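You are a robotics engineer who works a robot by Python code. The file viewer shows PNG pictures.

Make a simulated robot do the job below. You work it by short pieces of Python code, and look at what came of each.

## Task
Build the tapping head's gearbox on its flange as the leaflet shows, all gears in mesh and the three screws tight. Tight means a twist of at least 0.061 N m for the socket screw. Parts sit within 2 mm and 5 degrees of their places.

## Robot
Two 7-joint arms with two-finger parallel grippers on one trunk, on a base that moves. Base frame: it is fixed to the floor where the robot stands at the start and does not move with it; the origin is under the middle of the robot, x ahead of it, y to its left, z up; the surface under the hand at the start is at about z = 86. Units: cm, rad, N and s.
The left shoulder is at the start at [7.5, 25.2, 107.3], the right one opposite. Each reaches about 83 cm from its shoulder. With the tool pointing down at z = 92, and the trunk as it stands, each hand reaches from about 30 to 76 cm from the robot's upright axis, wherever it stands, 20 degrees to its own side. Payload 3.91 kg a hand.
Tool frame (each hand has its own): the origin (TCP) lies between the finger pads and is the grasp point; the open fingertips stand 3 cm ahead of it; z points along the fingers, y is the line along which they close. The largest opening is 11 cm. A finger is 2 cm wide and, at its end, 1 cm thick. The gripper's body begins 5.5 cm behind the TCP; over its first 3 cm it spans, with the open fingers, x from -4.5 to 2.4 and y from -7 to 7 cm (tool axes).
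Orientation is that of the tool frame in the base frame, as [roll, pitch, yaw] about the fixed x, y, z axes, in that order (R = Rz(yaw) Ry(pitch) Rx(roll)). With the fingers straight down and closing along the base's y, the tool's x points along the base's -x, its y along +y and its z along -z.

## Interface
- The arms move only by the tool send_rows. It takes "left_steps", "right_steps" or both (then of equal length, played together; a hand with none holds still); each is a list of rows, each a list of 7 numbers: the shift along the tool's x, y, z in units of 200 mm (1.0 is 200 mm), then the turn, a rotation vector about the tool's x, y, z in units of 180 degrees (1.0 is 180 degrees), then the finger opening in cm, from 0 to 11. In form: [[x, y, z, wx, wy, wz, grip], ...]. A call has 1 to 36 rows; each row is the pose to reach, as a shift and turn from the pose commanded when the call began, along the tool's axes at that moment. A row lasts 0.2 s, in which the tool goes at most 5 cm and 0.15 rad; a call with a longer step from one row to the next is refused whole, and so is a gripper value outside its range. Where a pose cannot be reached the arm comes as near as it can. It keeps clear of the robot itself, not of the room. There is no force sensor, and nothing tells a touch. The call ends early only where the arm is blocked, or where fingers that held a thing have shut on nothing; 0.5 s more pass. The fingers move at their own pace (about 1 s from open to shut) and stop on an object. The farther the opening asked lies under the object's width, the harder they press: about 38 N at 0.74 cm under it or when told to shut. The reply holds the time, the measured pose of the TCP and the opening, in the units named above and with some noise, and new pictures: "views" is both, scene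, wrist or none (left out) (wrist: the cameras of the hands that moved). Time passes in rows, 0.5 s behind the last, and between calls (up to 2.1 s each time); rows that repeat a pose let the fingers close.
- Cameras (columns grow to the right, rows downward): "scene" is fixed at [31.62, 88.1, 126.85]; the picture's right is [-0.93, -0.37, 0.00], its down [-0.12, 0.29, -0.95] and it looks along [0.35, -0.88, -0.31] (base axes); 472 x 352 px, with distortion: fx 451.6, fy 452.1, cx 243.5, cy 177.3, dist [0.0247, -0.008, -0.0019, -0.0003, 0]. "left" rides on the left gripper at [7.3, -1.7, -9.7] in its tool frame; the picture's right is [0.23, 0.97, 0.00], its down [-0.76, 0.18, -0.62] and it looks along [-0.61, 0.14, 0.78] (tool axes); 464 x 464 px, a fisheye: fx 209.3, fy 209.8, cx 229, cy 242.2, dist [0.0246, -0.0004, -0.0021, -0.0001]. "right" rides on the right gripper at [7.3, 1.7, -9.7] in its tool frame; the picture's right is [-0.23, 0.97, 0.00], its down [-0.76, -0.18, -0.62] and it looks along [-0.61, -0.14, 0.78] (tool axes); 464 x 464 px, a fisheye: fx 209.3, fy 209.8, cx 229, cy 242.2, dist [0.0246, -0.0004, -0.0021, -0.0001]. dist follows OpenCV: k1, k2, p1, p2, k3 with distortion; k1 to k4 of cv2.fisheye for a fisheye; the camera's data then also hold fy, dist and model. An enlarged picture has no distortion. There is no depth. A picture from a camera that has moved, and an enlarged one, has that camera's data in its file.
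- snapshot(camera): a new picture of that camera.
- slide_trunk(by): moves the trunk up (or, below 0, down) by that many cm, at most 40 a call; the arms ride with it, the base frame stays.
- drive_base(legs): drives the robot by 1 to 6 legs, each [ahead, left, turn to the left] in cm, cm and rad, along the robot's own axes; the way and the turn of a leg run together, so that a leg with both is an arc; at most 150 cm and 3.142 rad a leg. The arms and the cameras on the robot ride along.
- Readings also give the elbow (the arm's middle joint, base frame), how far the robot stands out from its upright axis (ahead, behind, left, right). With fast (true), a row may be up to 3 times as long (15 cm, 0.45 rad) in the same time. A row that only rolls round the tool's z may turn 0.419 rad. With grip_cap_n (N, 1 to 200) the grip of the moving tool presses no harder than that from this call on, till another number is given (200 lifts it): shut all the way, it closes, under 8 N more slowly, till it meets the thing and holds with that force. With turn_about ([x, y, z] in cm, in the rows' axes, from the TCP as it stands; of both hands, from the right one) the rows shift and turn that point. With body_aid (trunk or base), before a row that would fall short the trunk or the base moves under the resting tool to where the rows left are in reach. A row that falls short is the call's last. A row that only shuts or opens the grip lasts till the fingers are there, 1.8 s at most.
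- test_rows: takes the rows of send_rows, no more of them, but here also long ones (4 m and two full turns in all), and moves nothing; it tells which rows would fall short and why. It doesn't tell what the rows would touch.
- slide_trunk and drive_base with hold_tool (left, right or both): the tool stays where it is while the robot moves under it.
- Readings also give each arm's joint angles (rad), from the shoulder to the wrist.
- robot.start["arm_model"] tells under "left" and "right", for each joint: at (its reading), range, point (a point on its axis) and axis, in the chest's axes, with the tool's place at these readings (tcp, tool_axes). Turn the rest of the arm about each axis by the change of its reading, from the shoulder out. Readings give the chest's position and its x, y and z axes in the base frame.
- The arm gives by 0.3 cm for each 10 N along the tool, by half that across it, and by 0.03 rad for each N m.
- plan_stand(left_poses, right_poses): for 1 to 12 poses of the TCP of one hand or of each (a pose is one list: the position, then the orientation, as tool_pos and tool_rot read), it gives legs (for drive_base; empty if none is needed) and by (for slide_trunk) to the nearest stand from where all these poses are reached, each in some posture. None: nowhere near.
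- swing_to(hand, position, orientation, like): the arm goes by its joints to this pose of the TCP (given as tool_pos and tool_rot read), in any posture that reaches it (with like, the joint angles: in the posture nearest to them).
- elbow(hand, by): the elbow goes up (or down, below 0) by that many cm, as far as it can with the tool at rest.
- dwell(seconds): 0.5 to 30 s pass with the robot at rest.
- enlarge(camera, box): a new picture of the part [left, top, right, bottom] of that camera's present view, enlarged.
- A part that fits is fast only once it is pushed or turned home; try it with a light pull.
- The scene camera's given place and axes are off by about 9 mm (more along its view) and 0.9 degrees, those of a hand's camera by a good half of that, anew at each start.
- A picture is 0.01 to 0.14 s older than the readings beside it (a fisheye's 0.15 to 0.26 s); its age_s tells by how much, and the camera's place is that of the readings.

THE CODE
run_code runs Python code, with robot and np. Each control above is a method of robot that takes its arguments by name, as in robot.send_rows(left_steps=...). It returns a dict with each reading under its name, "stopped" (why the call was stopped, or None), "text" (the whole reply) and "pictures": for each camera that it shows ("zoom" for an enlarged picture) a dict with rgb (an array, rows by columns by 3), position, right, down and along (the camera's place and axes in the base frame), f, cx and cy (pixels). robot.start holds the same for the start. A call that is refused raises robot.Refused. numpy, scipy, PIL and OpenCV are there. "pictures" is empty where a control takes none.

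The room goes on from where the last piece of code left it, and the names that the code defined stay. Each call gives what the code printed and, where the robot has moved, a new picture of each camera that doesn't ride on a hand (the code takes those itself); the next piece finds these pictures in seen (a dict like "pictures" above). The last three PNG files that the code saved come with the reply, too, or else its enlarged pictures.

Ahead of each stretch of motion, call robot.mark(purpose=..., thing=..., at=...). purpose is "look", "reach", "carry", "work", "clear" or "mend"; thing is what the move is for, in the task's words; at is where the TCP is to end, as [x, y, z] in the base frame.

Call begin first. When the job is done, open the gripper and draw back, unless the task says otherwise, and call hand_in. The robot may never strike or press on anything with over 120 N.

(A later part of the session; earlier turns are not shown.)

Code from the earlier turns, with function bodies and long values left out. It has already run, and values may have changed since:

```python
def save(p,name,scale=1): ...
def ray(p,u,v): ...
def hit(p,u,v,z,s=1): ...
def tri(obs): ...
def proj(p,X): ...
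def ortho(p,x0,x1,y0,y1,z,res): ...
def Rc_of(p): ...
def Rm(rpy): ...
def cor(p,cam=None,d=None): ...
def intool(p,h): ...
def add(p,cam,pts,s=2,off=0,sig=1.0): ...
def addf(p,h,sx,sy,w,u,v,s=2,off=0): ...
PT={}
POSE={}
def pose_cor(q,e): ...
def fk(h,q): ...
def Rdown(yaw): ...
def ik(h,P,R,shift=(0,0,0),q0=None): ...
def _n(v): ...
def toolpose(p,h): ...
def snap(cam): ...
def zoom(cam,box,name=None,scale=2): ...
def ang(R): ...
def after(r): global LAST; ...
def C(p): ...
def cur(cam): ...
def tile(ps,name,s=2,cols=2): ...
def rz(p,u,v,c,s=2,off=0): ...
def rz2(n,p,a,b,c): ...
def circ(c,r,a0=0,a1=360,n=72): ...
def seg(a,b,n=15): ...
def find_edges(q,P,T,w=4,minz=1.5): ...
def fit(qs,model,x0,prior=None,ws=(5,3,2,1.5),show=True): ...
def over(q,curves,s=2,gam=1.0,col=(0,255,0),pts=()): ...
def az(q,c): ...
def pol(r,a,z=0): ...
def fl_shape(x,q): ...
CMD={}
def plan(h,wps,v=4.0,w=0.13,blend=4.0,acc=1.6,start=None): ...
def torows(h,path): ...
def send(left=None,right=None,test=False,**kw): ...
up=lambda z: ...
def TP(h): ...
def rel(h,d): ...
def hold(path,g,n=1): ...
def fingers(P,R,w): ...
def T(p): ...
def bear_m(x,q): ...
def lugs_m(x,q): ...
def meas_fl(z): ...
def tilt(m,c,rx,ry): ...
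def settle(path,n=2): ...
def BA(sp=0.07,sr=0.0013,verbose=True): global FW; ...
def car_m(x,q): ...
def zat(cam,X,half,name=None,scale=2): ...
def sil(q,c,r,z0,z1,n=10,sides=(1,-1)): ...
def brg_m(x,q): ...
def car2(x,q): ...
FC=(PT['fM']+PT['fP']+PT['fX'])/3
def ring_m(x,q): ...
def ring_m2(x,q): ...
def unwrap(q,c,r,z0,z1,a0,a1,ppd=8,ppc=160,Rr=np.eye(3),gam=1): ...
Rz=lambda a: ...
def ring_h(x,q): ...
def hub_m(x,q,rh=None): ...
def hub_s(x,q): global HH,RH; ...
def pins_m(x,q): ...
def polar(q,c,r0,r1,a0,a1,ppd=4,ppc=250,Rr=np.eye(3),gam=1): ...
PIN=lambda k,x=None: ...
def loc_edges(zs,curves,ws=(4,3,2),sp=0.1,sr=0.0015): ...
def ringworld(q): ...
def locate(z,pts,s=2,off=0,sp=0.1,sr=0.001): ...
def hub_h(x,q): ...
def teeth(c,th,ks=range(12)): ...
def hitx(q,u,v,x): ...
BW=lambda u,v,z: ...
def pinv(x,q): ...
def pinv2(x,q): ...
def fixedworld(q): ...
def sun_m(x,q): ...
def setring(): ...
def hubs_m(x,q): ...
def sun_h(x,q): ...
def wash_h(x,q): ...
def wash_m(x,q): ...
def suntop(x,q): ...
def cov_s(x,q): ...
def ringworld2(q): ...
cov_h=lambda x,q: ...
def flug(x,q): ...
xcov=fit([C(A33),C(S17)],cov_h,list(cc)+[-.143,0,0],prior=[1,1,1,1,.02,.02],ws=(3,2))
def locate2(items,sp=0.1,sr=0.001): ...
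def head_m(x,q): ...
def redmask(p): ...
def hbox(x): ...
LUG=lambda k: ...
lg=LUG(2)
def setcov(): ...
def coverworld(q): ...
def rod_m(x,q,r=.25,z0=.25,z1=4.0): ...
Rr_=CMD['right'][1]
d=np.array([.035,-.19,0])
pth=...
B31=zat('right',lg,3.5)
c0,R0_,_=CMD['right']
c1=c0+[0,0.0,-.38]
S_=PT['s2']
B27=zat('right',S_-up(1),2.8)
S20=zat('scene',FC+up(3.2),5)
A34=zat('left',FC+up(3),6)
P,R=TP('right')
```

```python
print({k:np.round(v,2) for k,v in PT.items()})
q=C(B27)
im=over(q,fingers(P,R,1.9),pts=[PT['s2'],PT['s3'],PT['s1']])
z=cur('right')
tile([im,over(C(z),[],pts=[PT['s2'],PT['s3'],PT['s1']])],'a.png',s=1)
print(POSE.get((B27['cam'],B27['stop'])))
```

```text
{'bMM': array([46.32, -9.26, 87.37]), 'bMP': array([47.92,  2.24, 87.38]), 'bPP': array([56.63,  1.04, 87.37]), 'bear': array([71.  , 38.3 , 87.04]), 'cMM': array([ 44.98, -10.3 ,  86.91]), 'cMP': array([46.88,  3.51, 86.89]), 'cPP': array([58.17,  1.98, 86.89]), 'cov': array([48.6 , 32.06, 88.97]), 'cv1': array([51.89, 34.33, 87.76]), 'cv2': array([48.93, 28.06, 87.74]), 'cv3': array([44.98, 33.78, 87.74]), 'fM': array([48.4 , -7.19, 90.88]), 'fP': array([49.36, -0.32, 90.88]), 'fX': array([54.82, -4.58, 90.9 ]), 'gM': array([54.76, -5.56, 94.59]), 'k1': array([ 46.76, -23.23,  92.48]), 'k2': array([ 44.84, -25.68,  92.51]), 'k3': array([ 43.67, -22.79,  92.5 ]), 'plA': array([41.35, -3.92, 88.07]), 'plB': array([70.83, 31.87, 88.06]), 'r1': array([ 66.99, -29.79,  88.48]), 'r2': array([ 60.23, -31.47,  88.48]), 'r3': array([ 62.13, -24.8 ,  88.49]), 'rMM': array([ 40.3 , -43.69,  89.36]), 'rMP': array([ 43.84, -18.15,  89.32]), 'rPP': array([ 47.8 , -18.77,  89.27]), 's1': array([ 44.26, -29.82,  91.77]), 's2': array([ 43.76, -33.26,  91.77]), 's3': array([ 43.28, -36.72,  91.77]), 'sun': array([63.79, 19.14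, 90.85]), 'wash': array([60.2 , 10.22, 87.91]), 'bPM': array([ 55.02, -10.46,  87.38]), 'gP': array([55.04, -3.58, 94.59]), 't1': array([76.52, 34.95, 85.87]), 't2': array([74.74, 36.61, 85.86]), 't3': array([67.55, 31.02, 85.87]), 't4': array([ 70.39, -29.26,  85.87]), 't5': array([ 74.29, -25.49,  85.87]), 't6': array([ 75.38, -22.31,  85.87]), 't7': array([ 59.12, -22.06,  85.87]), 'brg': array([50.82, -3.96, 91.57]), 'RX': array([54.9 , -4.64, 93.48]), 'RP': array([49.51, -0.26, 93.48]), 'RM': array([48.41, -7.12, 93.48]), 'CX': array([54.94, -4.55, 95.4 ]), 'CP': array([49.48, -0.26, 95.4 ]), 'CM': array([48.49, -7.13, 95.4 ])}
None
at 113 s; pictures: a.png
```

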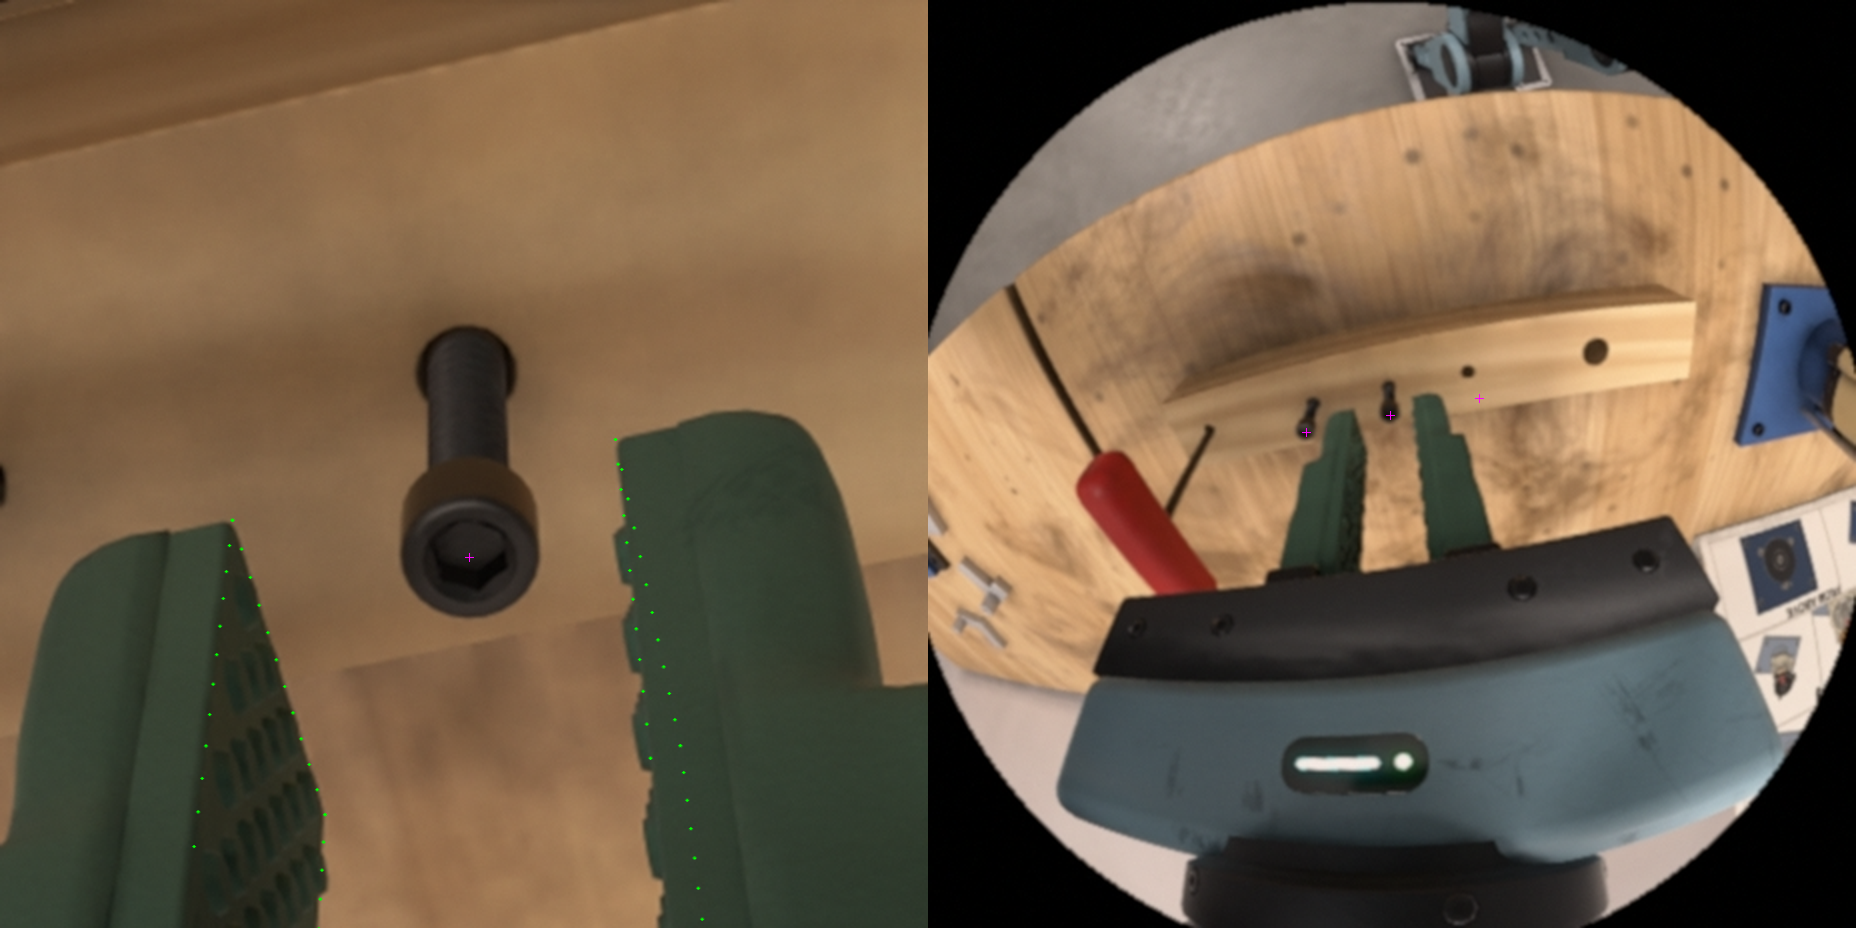

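```python
t=T(B27);d=t['f']*0.808/69.0;print(t['position']+ray(t,470,558,2)*d/ (ray(t,470,558,2)@t['along']) if False else '', d)
c0=CMD['right'][0].copy();tg=c0+np.array([0.06,0,-1.75])
robot.mark(purpose='reach',thing='second screw',at=tg.tolist())
p=plan('right',[(tg,None,1.7)],v=1.0);p=hold(p,0.0,1)
r=send(right=p,grip_cap_n=15)
print(r['text'][:400])
B28=zat('right',PT['s2']-up(.5),2.2)
tile([B28],'a.png')
```

```text
16.1272115942029
4 rows; cmd right [ 43.725 -33.23   94.05 ] [  -0.    0. -135.] 0.0
t 115.2 stopped None
left cam [ 47.738  16.92  112.072] [   0.3   -0.4 -345.6] read [47.9, 16.96, 112.19] [   0.    2. -347.] grip 4.01
right cam [ 43.754 -33.157  94.175] [   1.9    2.8 -136.2] read [43.85, -33.26, 94.32] [  -0.    2. -134.] grip 0.7
time: 115.2
left_tool_pos: [47.9, 16.96, 112.19]
left_tool_rot: [-3.141, -0.002, 2.795]
left_grip_width: 4.01
left_joint angles: [2.592, 0.719, -1.337, 2.005, 2.149, -1.883, 1.075]
left_elbow: [41.06, 44.89, 120.26]
right_tool_pos: [43.85, -33.26, 94.32]
right_tool_rot: [-3.141, -0.002, 3.008]
right_grip_width: 0.7
right_joint angles: [2.239, 1.419, -1.459, 2.424, -1.384, 1.707, -1.986]
right_elbo
at 115 s; pictures: scene, a.png
```

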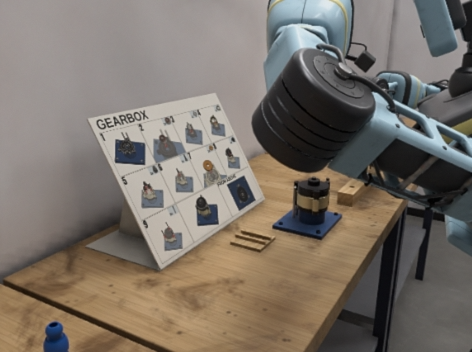

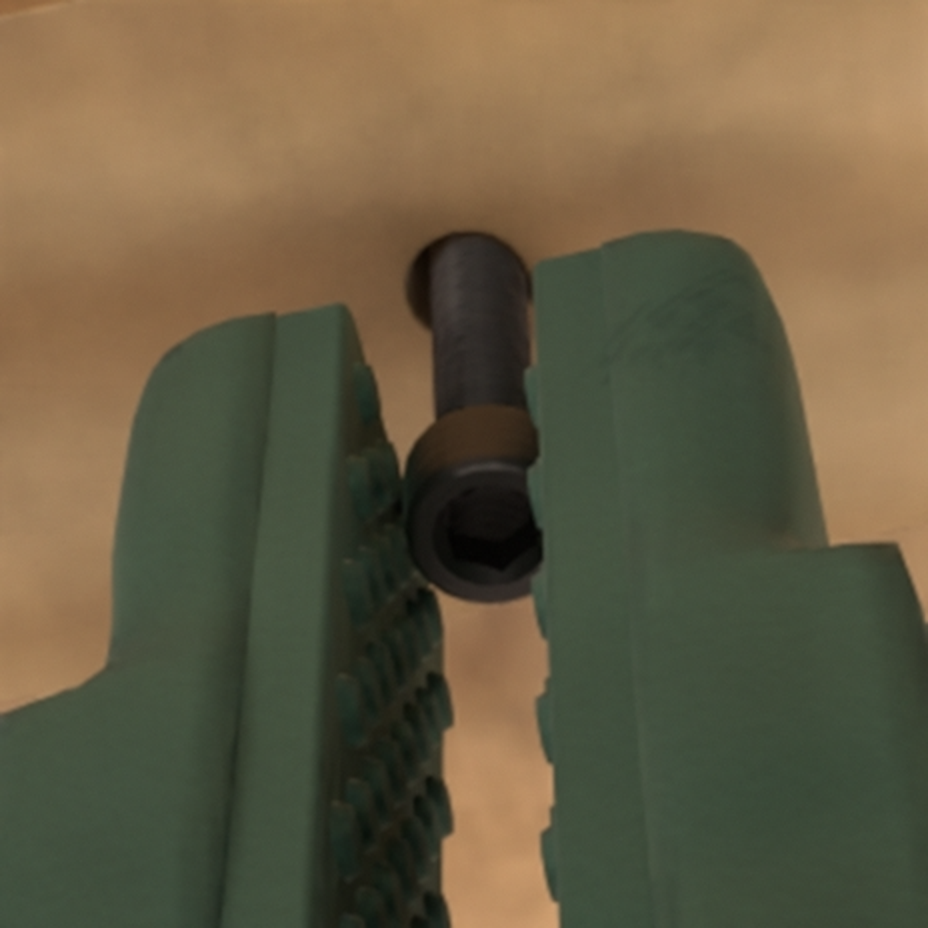

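```python
print(xcov)
x2=fit([C(A34),C(S20)],cov_h,xcov,prior=[.1,.1,.02,.03,.004,.004],ws=(4,3,2,1.5))
tile([over(C(A34),cov_h(x2,C(A34)),gam=.6),over(C(S20),cov_h(x2,C(S20)),gam=.6)],'a.png',s=1)
```

```text
[50.971 -3.98  95.402 -0.143 -0.004  0.001]
fit [50.923 -4.09  95.365 -0.127 -0.001  0.002] n 243 med px 0.42
at 115 s; pictures: a.png
```

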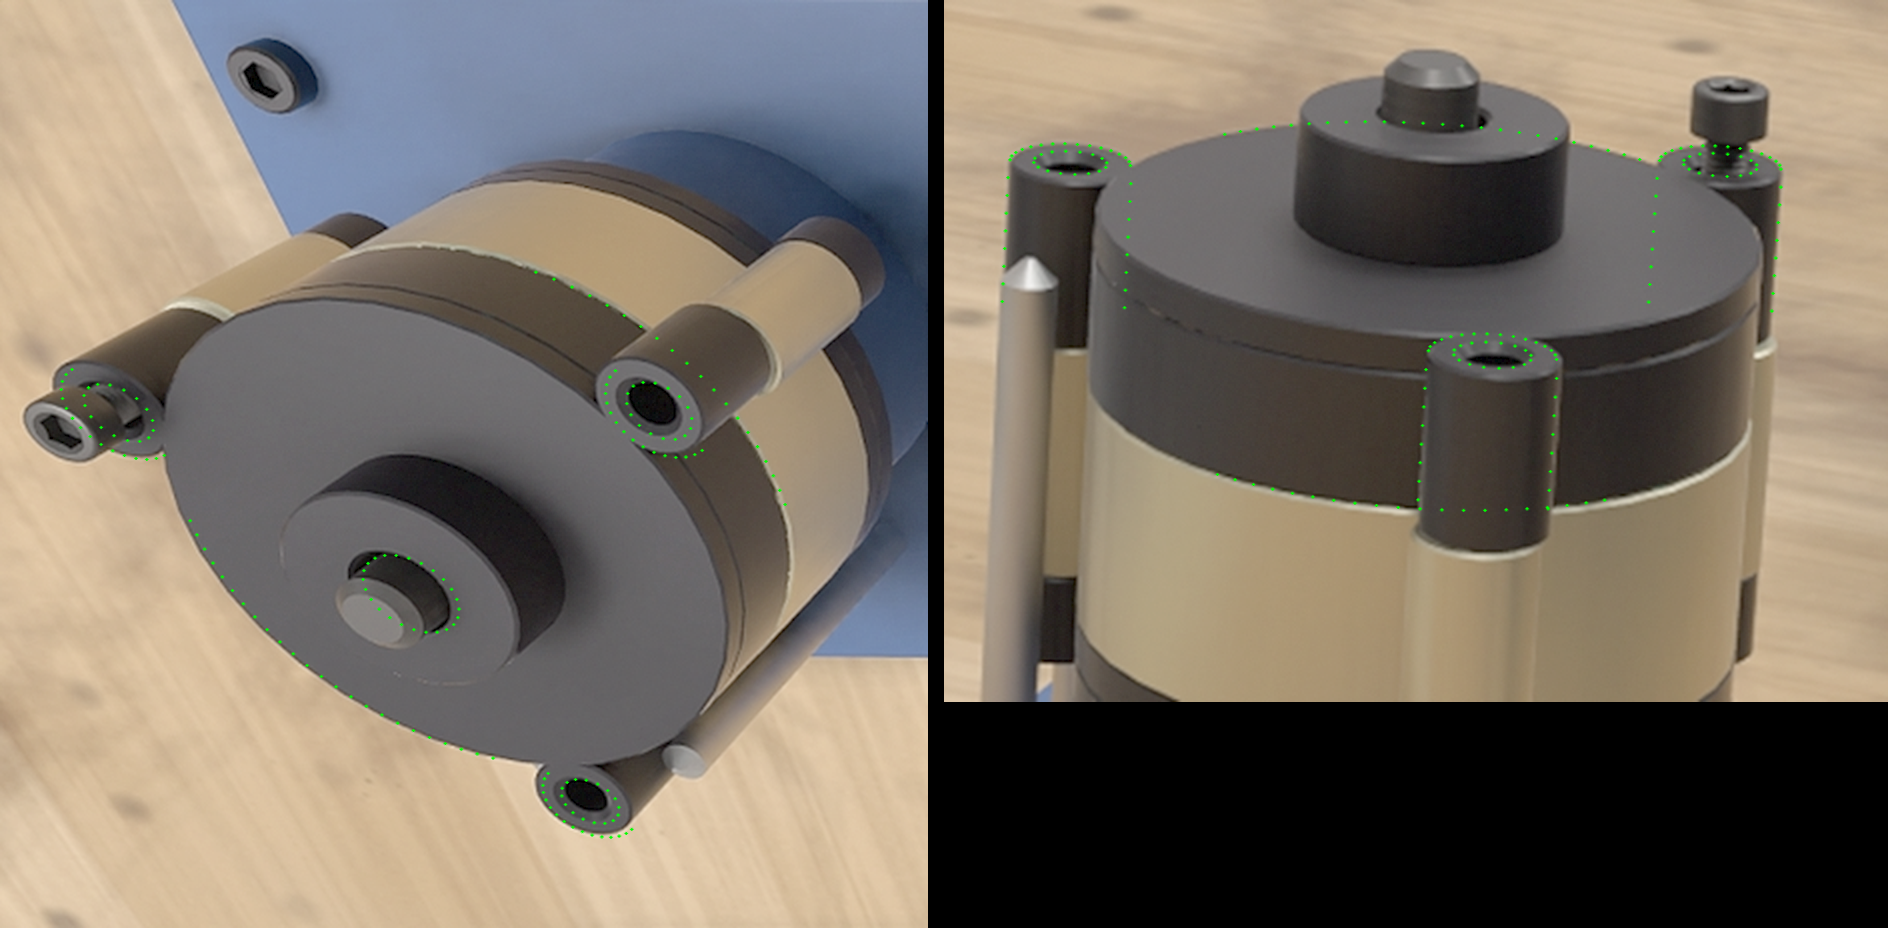

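```python
S21=zat('scene',[50.9,-4,94],5.6)
x2=fit([C(S21)],cov_h,[50.95,-4.0,95.40,-0.128,0,0],prior=[.04,.02,.02,.03,.002,.002],ws=(4,3,2,1.5))
A35=zat('left',[50.9,-3.5,92],8.0)
A36=zat('left',[50.9,-4,95.4],5.0)
xcov=x2.copy();setcov()
tile([over(C(A35),coverworld(C(A35)),gam=.6),over(C(S21),cov_h(x2,C(S21)),gam=.6)],'a.png',s=1)
print([LUG(k) for k in range(3)])
```

```text
fit [50.897 -4.008 95.397 -0.127 -0.     0.002] n 154 med px 0.29
[array([54.874, -4.517, 95.397]), array([49.349, -0.31 , 95.397]), array([48.468, -7.198, 95.397])]
at 115 s; pictures: a.png
```

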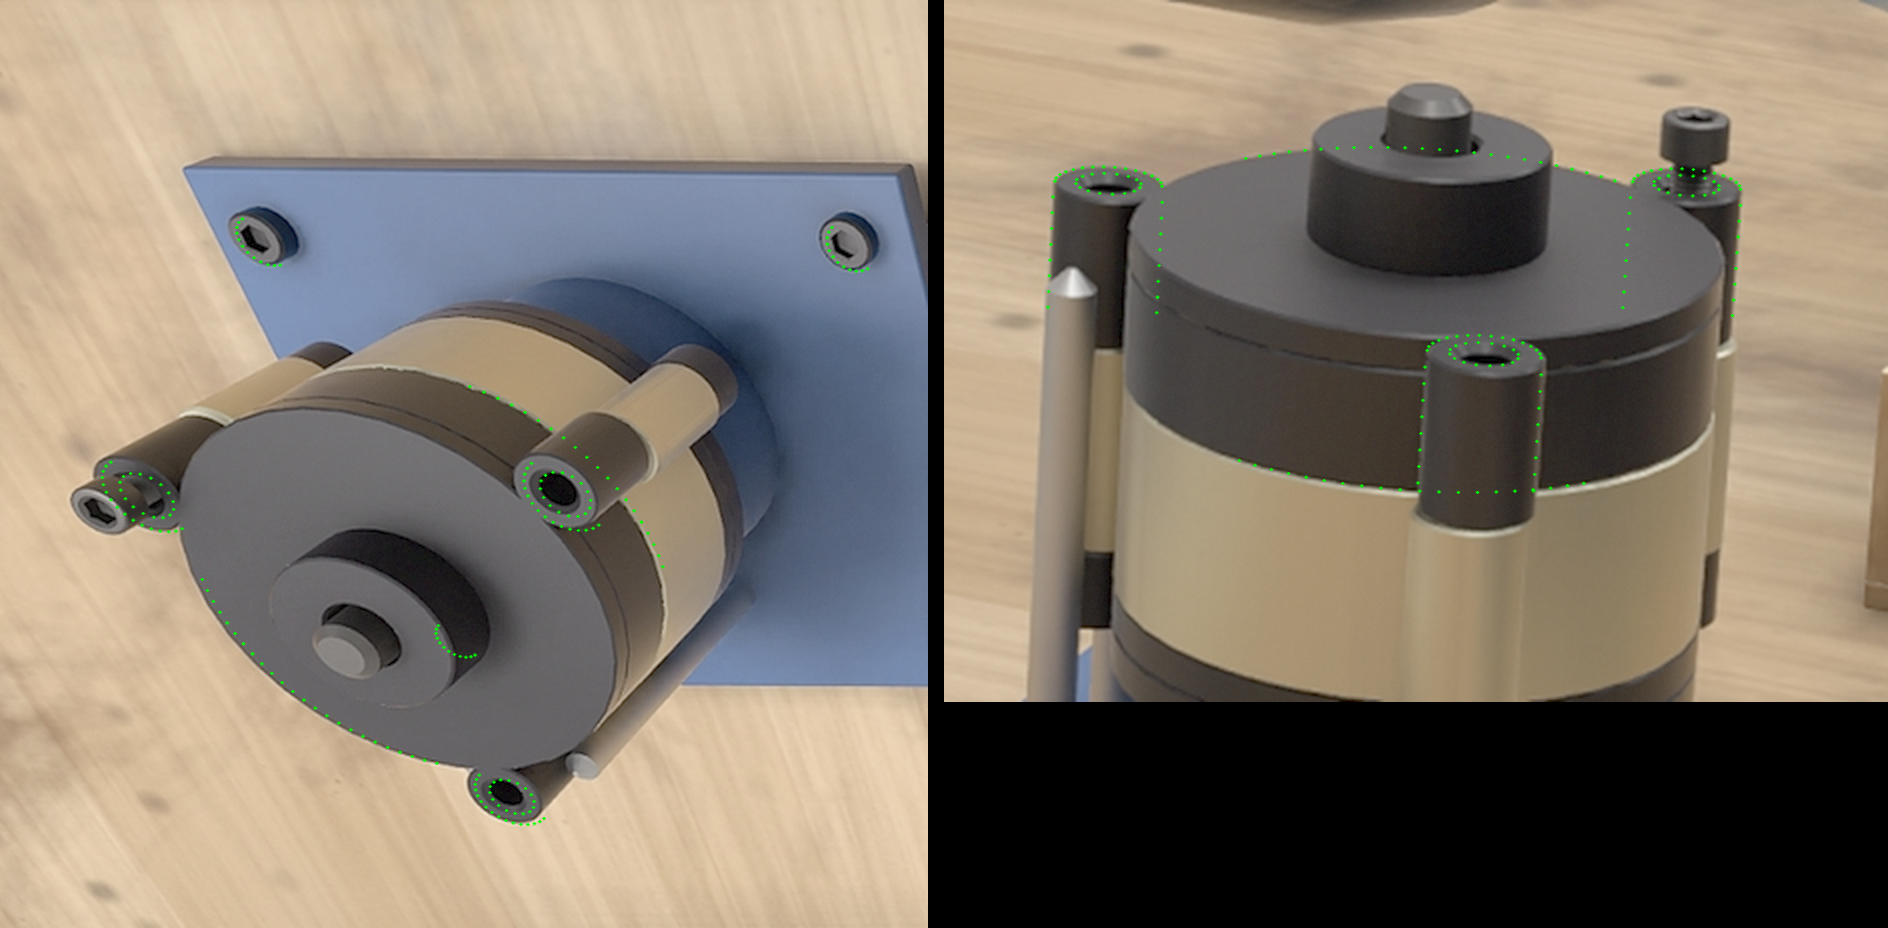

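```python
c0=CMD['right'][0].copy();tg=np.array([54.86-.12,-4.56-.03,104.0])
robot.mark(purpose='carry',thing='second screw',at=[tg[0],tg[1],98.35])
p=plan('right',[(c0+up(4),None,None,1.8),(c0+up(8),None,None),(tg+[-.8,-4,1.8],None,None),(tg+up(1.3),None,None),(tg,None,None,1.5)])
r=send(right=settle(p,2))
B29=zat('right',[51.5,-4,93],8.5);B30=zat('right',[54.86,-4.56,97],2.6)
A37=zat('left',[50.9,-3.5,92],8.0);A38=zat('left',[54.86,-4.56,97.5],3.5);S22=zat('scene',[54.86,-4.56,96],3.5)
tile([over(C(B29),[],gam=.6,pts=[PT[n] for n in('bMM','bMP','CX','CP','CM')]),over(C(B30),[],gam=.6,pts=[PT['CX']])],'a.png',s=1)
tile([over(C(A37),[],gam=.6,pts=[PT[n] for n in('bMM','bMP','CX','CP','CM')]),over(C(A38),[],gam=.6,pts=[PT['CX']])],'b.png',s=1)
tile([over(C(S22),[],gam=.6,pts=[PT['CX']])],'c.png',s=1)
```

```text
16 rows; cmd right [ 54.74  -4.59 104.  ] [  -0.    0. -135.] 0.0
t 118.5 stopped None
left cam [ 47.748  16.91  112.073] [   0.4   -0.4 -345.7] read [47.9, 16.95, 112.19] [   0.    2. -347.] grip 4.01
right cam [ 54.806  -4.551 104.185] [   0.4   -0.9 -137.6] read [54.76, -4.52, 104.19] [  -1.    0. -136.] grip 0.7
at 119 s; pictures: scene, a.png, b.png, c.png
```

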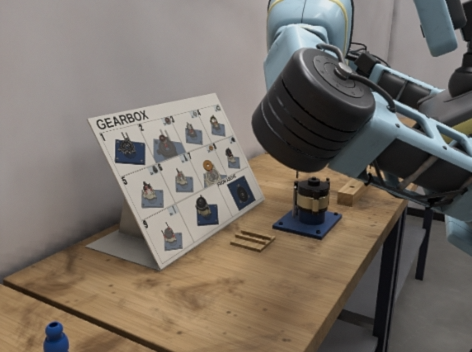

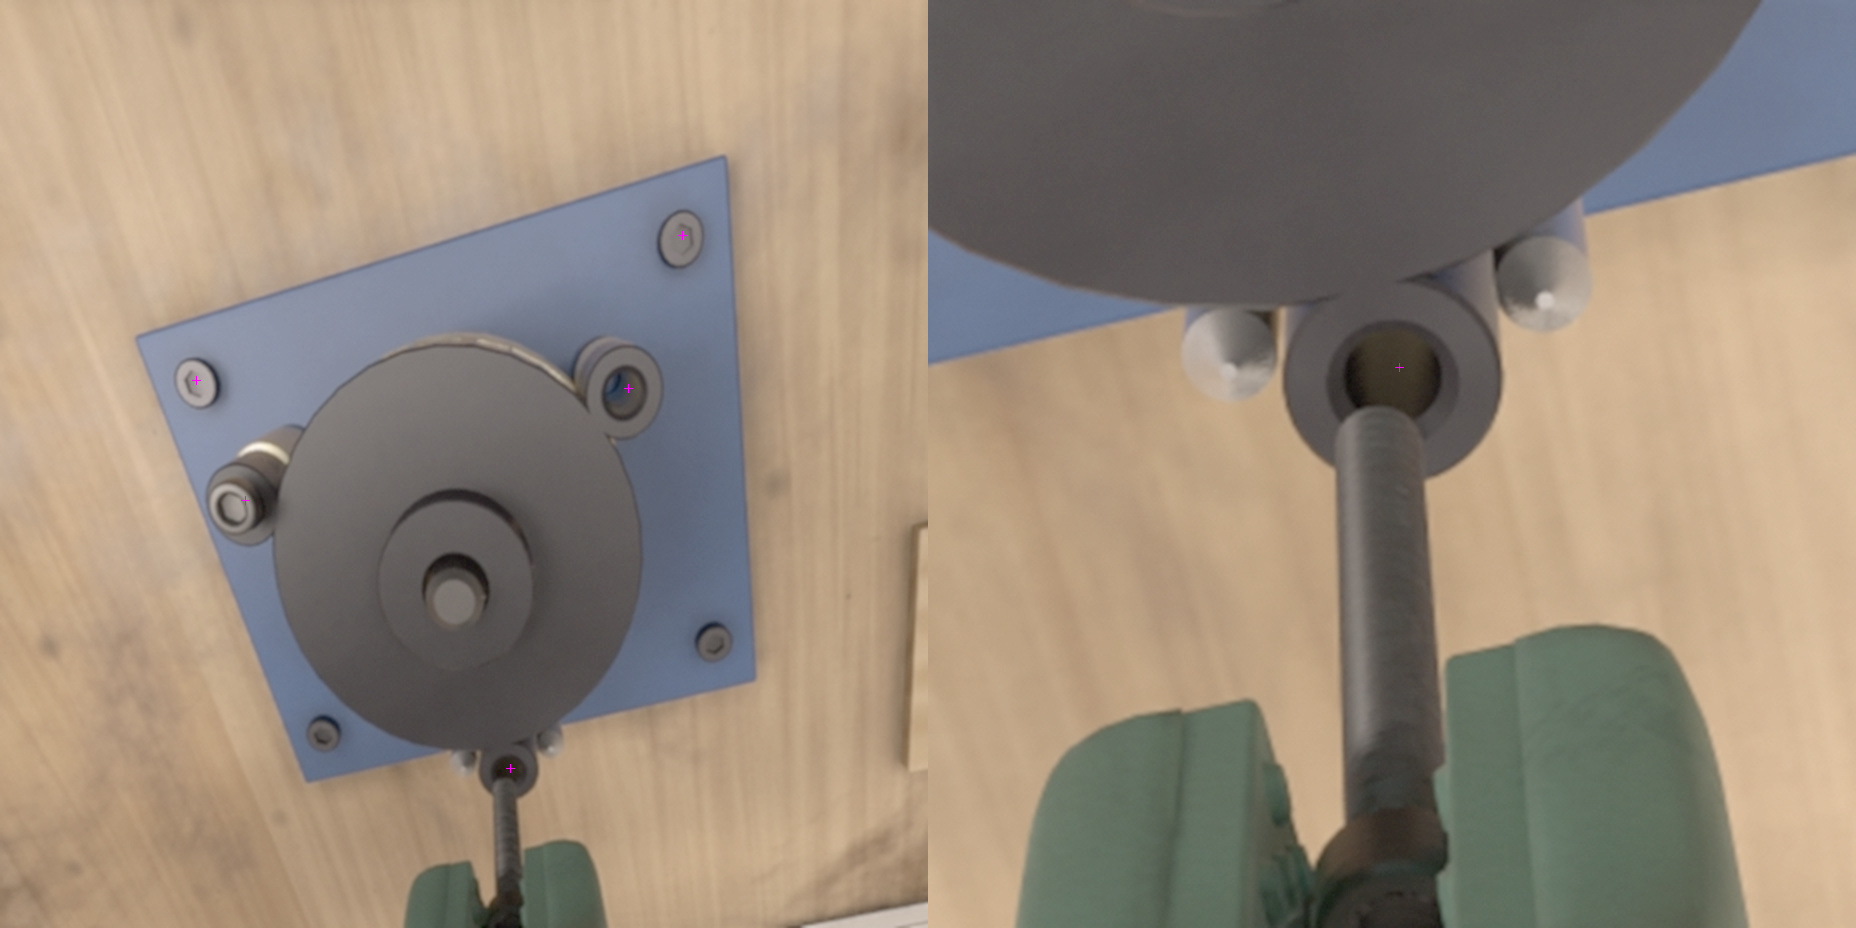

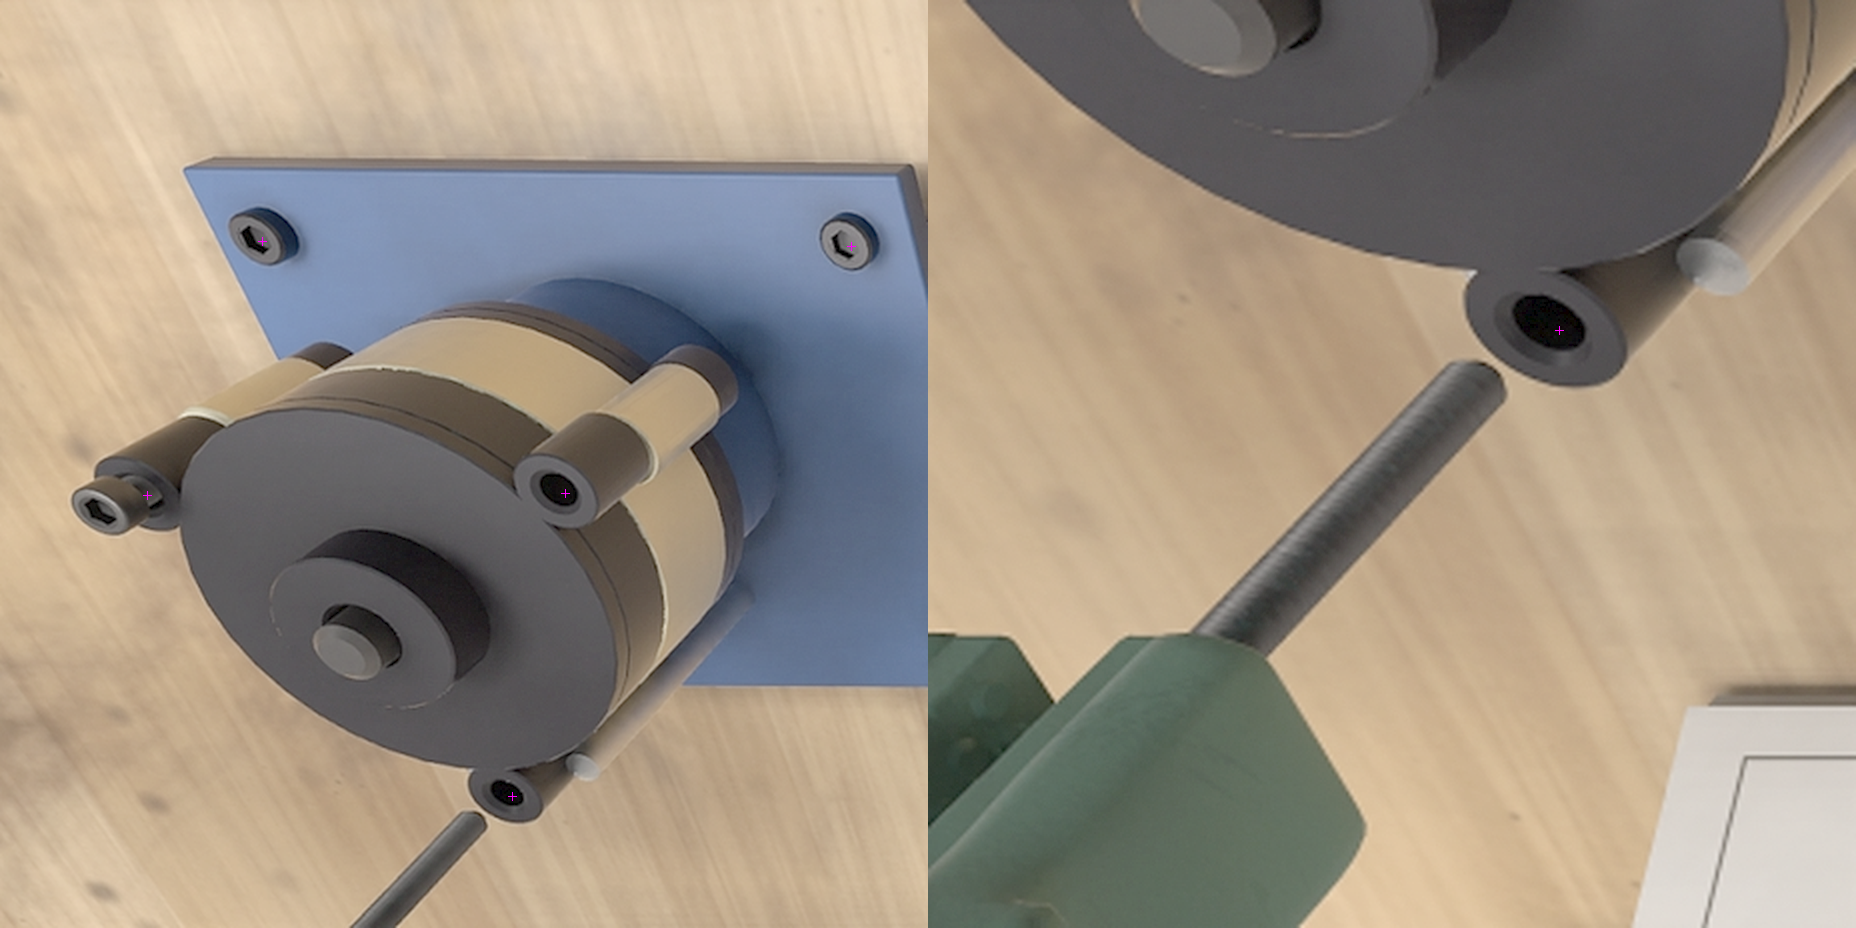

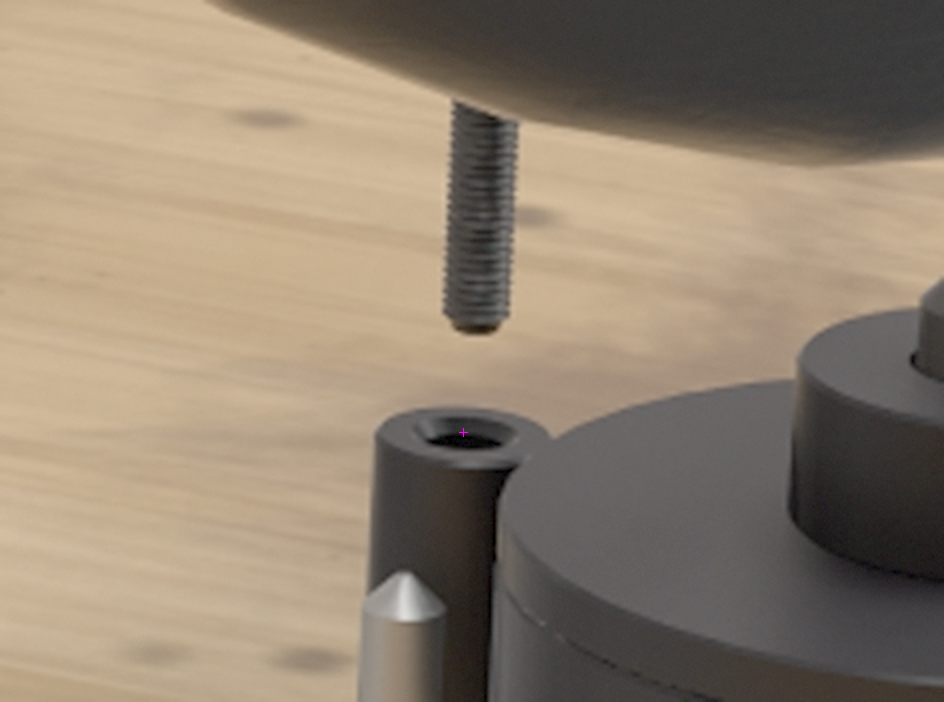

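```python
locate2([(B29,'bMM',(195,384)),(B29,'bMP',(681,238)),(B29,'bPP',(714,644)),(B29,'bPM',(322,735)),(B29,'CP',(625,391)),(B30,'CX',(1393-928,379))])
locate2([(A37,'bMM',(256,238)),(A37,'bMP',(846,243)),(A37,'CP',(556,491)),(A38,'CX',(1545-928,326))])
loc_edges([B29,B30],coverworld);loc_edges([A37,A38],coverworld)
qs=[C(B30),C(A38),C(S22)]
xr=fit(qs,rod_m,[54.82,-4.62,96.3,0,0],prior=[.3,.3,.01,.05,.05],ws=(6,4,2,1.5))
tile([over(q,rod_m(xr,q)+[circ(xr[:3],.19,0,360,16),circ(PT['CX'],.39,0,360,24),circ(PT['CX'],.63,0,360,24)],gam=.6) for q in qs],'a.png',s=1)
print(xr[:3]-PT['CX'],TP('right')[0])
```

```text
locate [-0.026  0.052 -0.058] [-0.026  0.388 -0.018] [-0.4 -0.3 -0.4  0.1  0.1 -0.6 -0.  -0.   0.4  0.6  0.1 -0.1]
locate [ 0.068  0.075 -0.035] [-0.085 -0.05   0.107] [-0.4 -0.1 -0.5  0.3  1.  -0.2 -0.1  0.1]
fit [ 0.03   0.09  -0.069 -0.     0.004 -0.002] n 228 med px 0.47
fit [ 0.115  0.198  0.004 -0.001  0.001 -0.003] n 205 med px 0.25
fit [54.835 -4.584 96.3    0.007  0.008] n 114 med px 0.27
[-0.038 -0.067  0.903] [ 54.792  -4.479 104.088]
at 119 s; pictures: a.png
```

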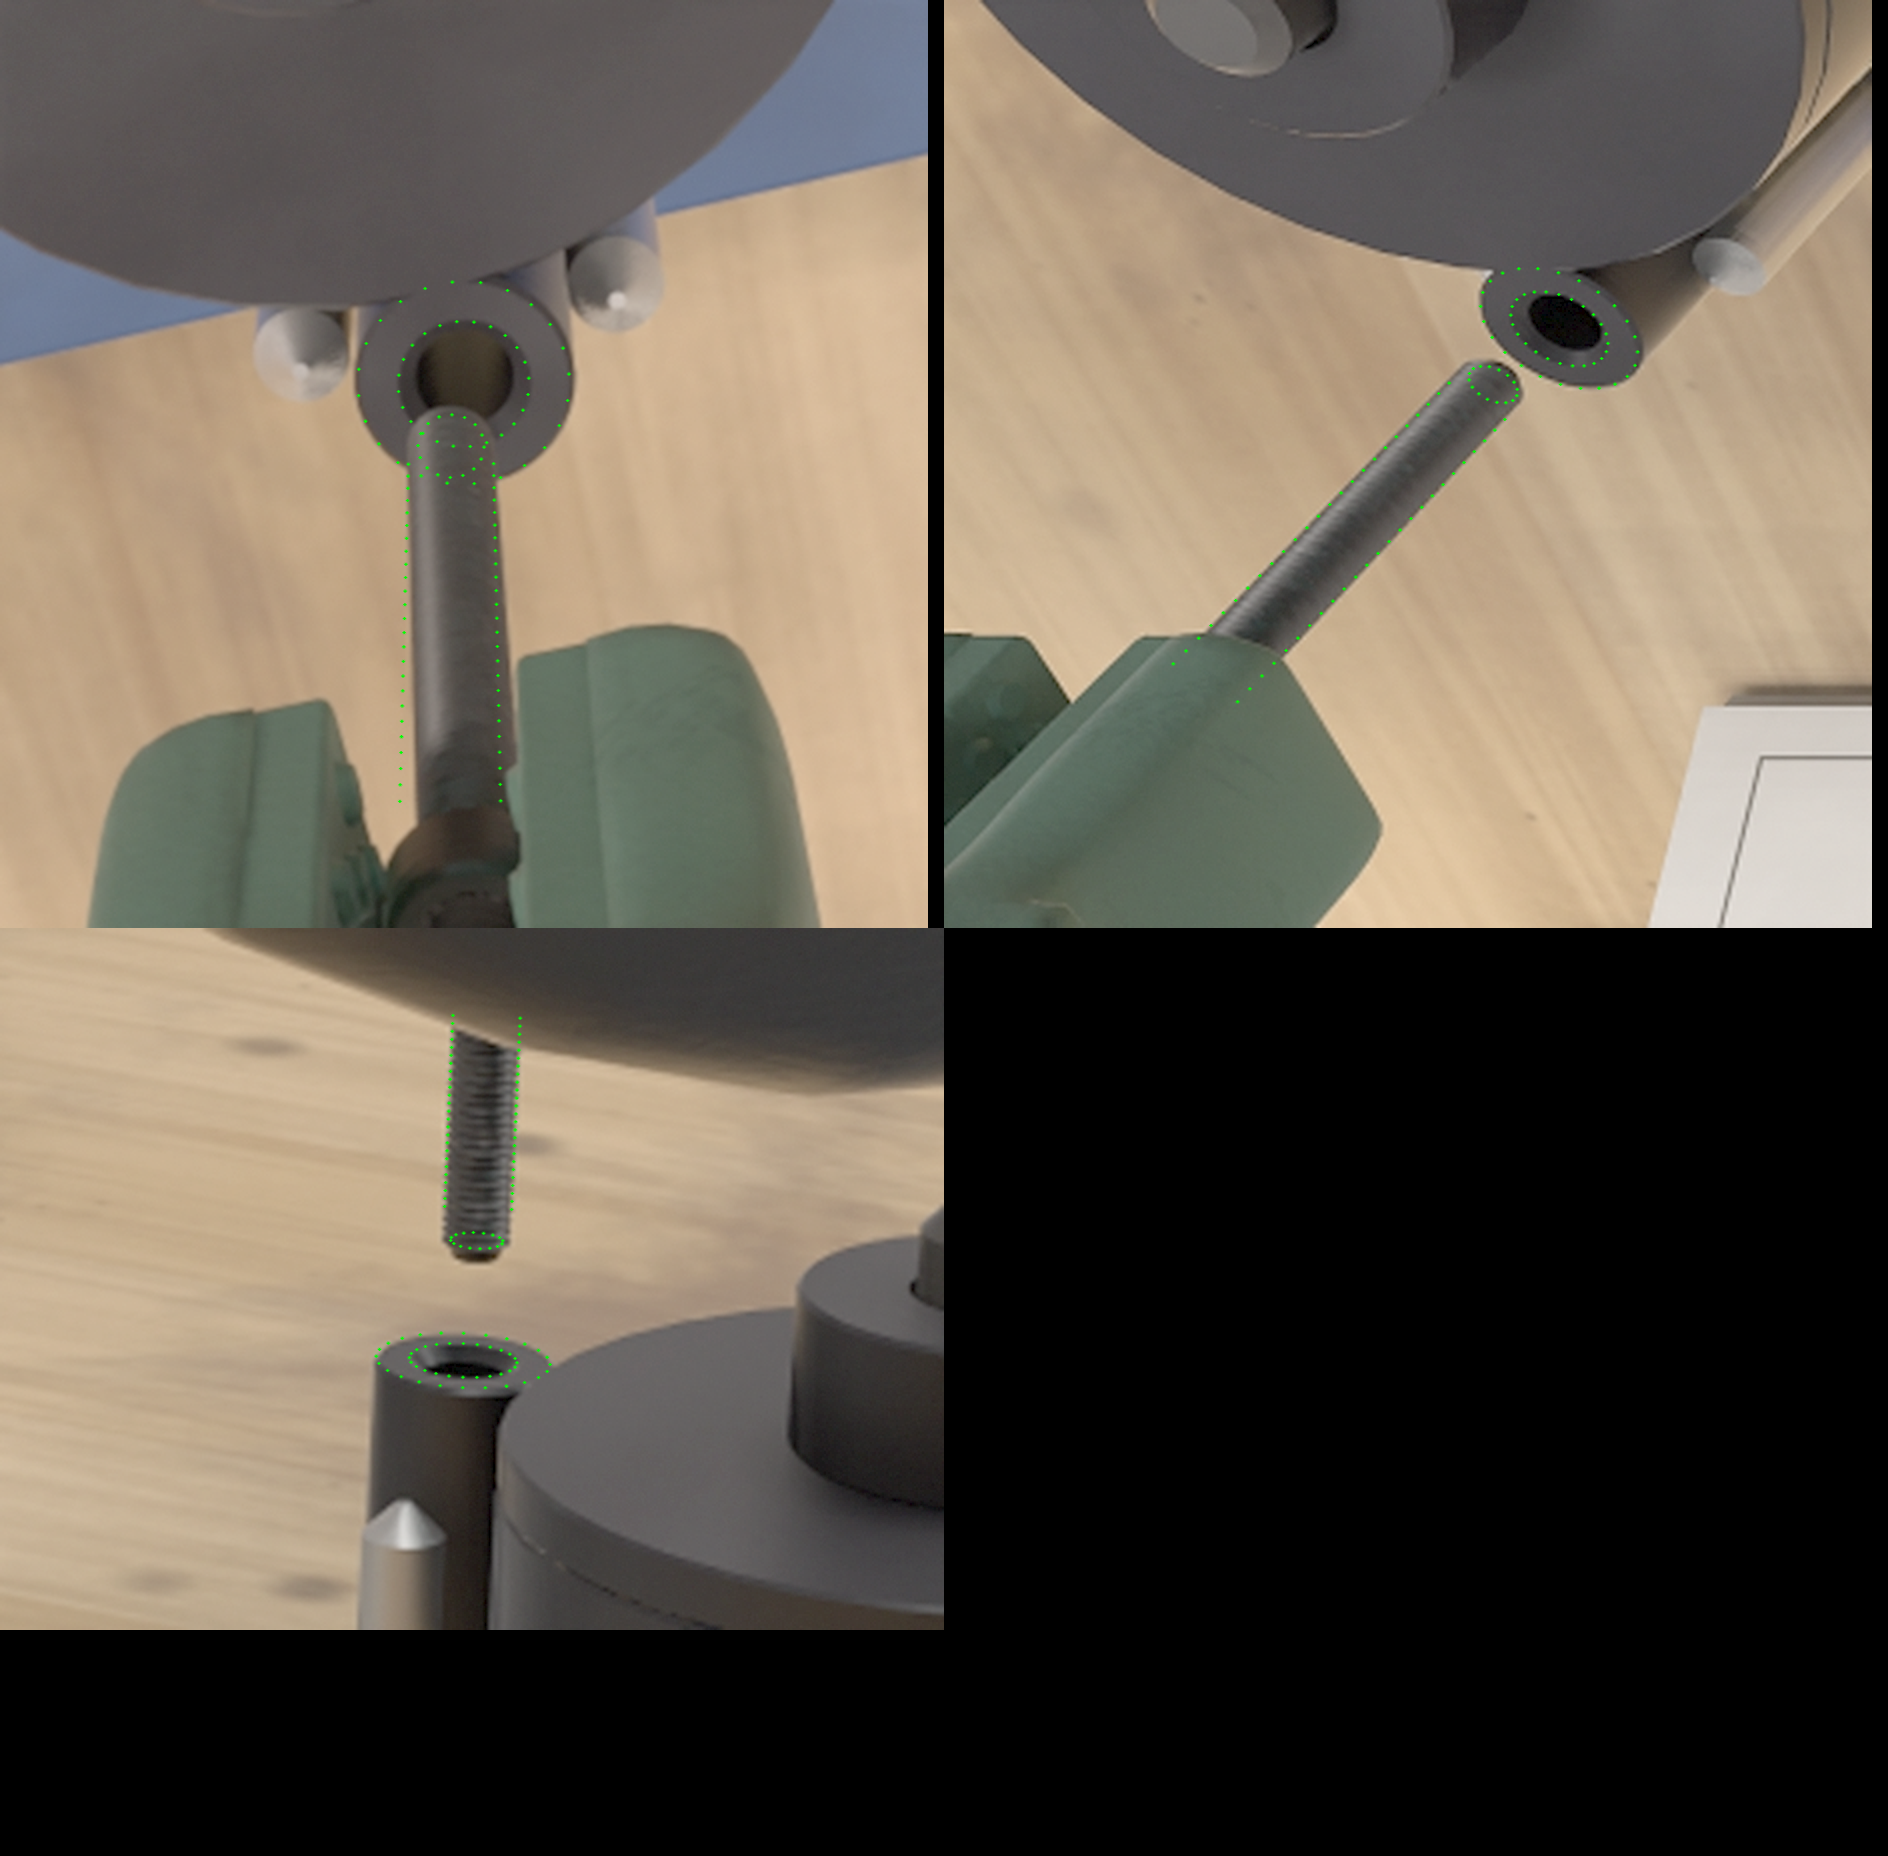

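```python
xr=fit(qs,rod_m,[54.835,-4.59,96.21,-0.018,0.0],prior=[.3,.3,.01,.05,.05],ws=(4,3,2,1.5))
tile([over(q,rod_m(xr,q)+[circ(xr[:3],.19,0,360,16),circ(PT['CX'],.39,0,360,24),circ(PT['CX'],.63,0,360,24)],gam=.6) for q in qs[:2]],'a.png',s=1)
print(xr[:3]-PT['CX'],TP('right')[0])
```

```text
fit [54.843 -4.603 96.21  -0.021 -0.002] n 140 med px 0.27
[-0.031 -0.087  0.813] [ 54.792  -4.479 104.088]
at 119 s; pictures: a.png
```

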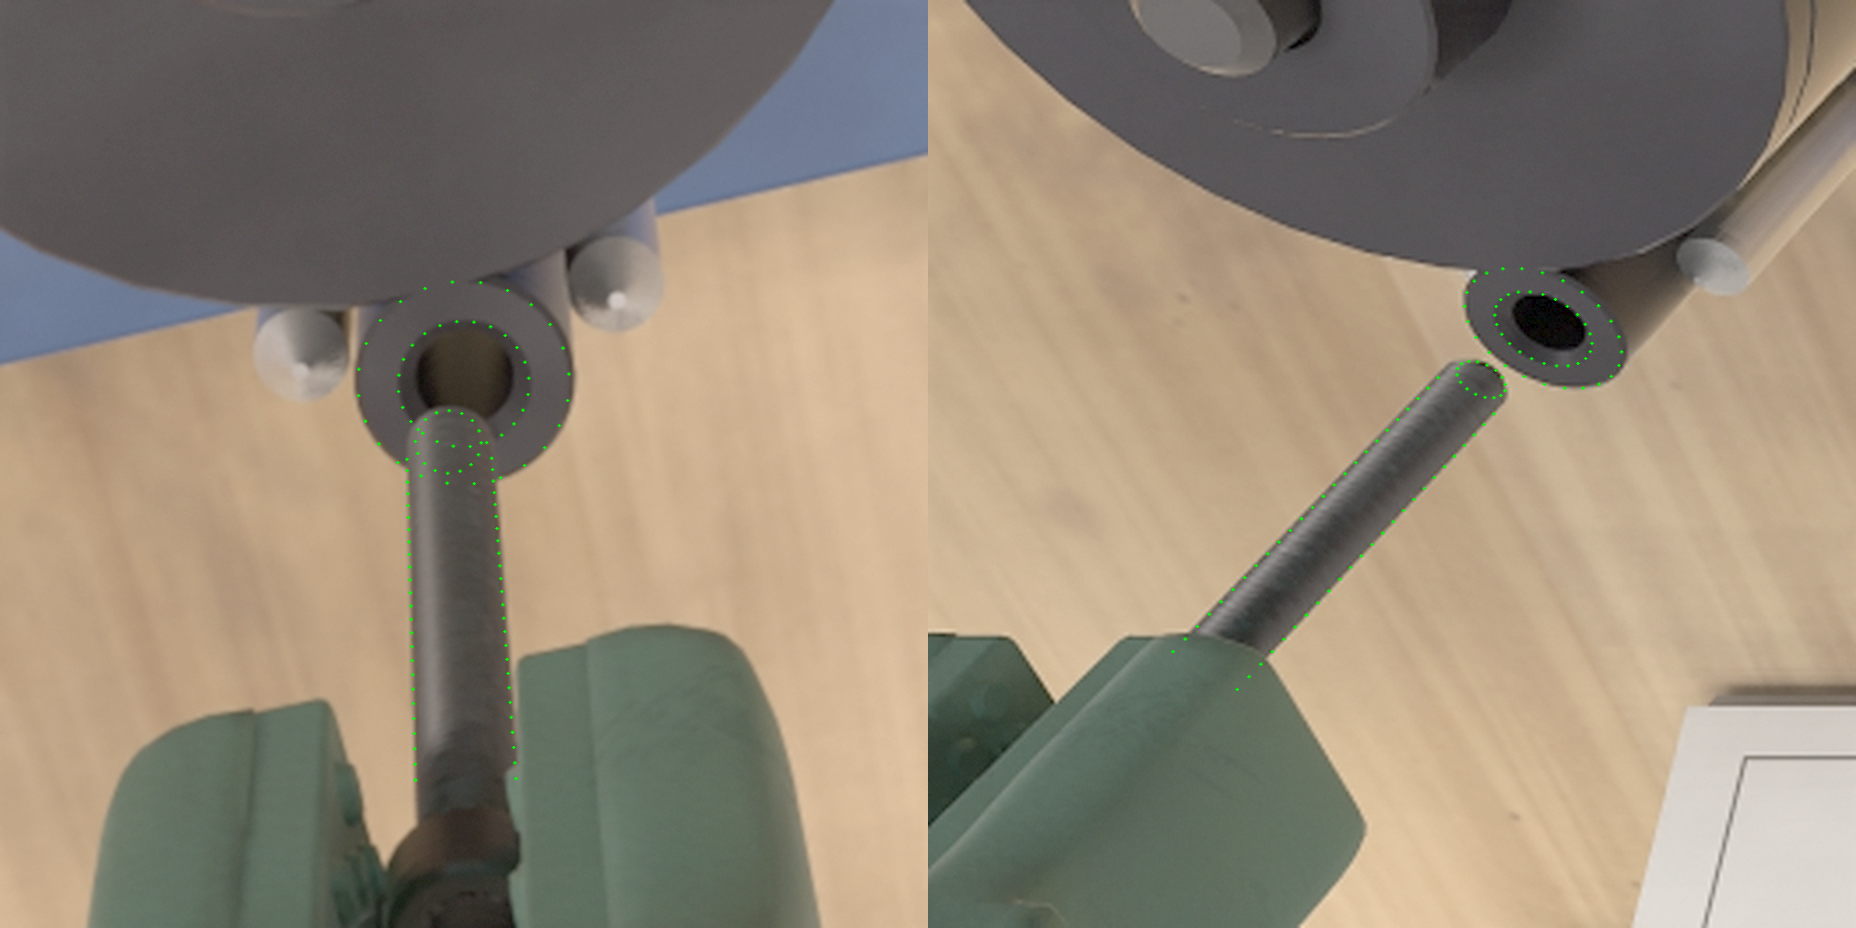

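```python
c0=CMD['right'][0].copy();R0=CMD['right'][1]
dz=(.2,.45,.7,.95,1.25,1.7,2.15,2.5,2.8,3.15,3.7,4.3,4.8,5.1,5.3,5.4)
dy=(.04,.06,.06,.06,.05,.04,.02,0,0,0,0,0,0,0,0,0)
p=[(c0+np.array([.025 if a<4 else .01,b,-a]),R0,0.0) for a,b in zip(dz,dy)]
r=send(right=settle(p,1))
B31=zat('right',[54.86,-4.56,96],2.6);A39=zat('left',[53,-4.56,95.5],5);S23=zat('scene',[54.86,-4.56,95],3.5)
tile([over(C(B31),[],gam=.6),over(C(A39),[],gam=.6),over(C(S23),[],gam=.6,pts=[PT['CX']])],'a.png',s=1)
```

```text
17 rows; cmd right [54.75 -4.59 98.6 ] [  -0.    0. -135.] 0.0
t 122.0 stopped None
left cam [ 47.729  16.92  112.084] [   0.3   -0.5 -345.6] read [47.88, 16.96, 112.2] [   0.    2. -347.] grip 4.01
right cam [54.863 -4.736 98.765] [   1.1   -2.6 -137.8] read [54.73, -4.54, 98.85] [   3.   -2. -139.] grip 0.7
at 122 s; pictures: scene, a.png
```

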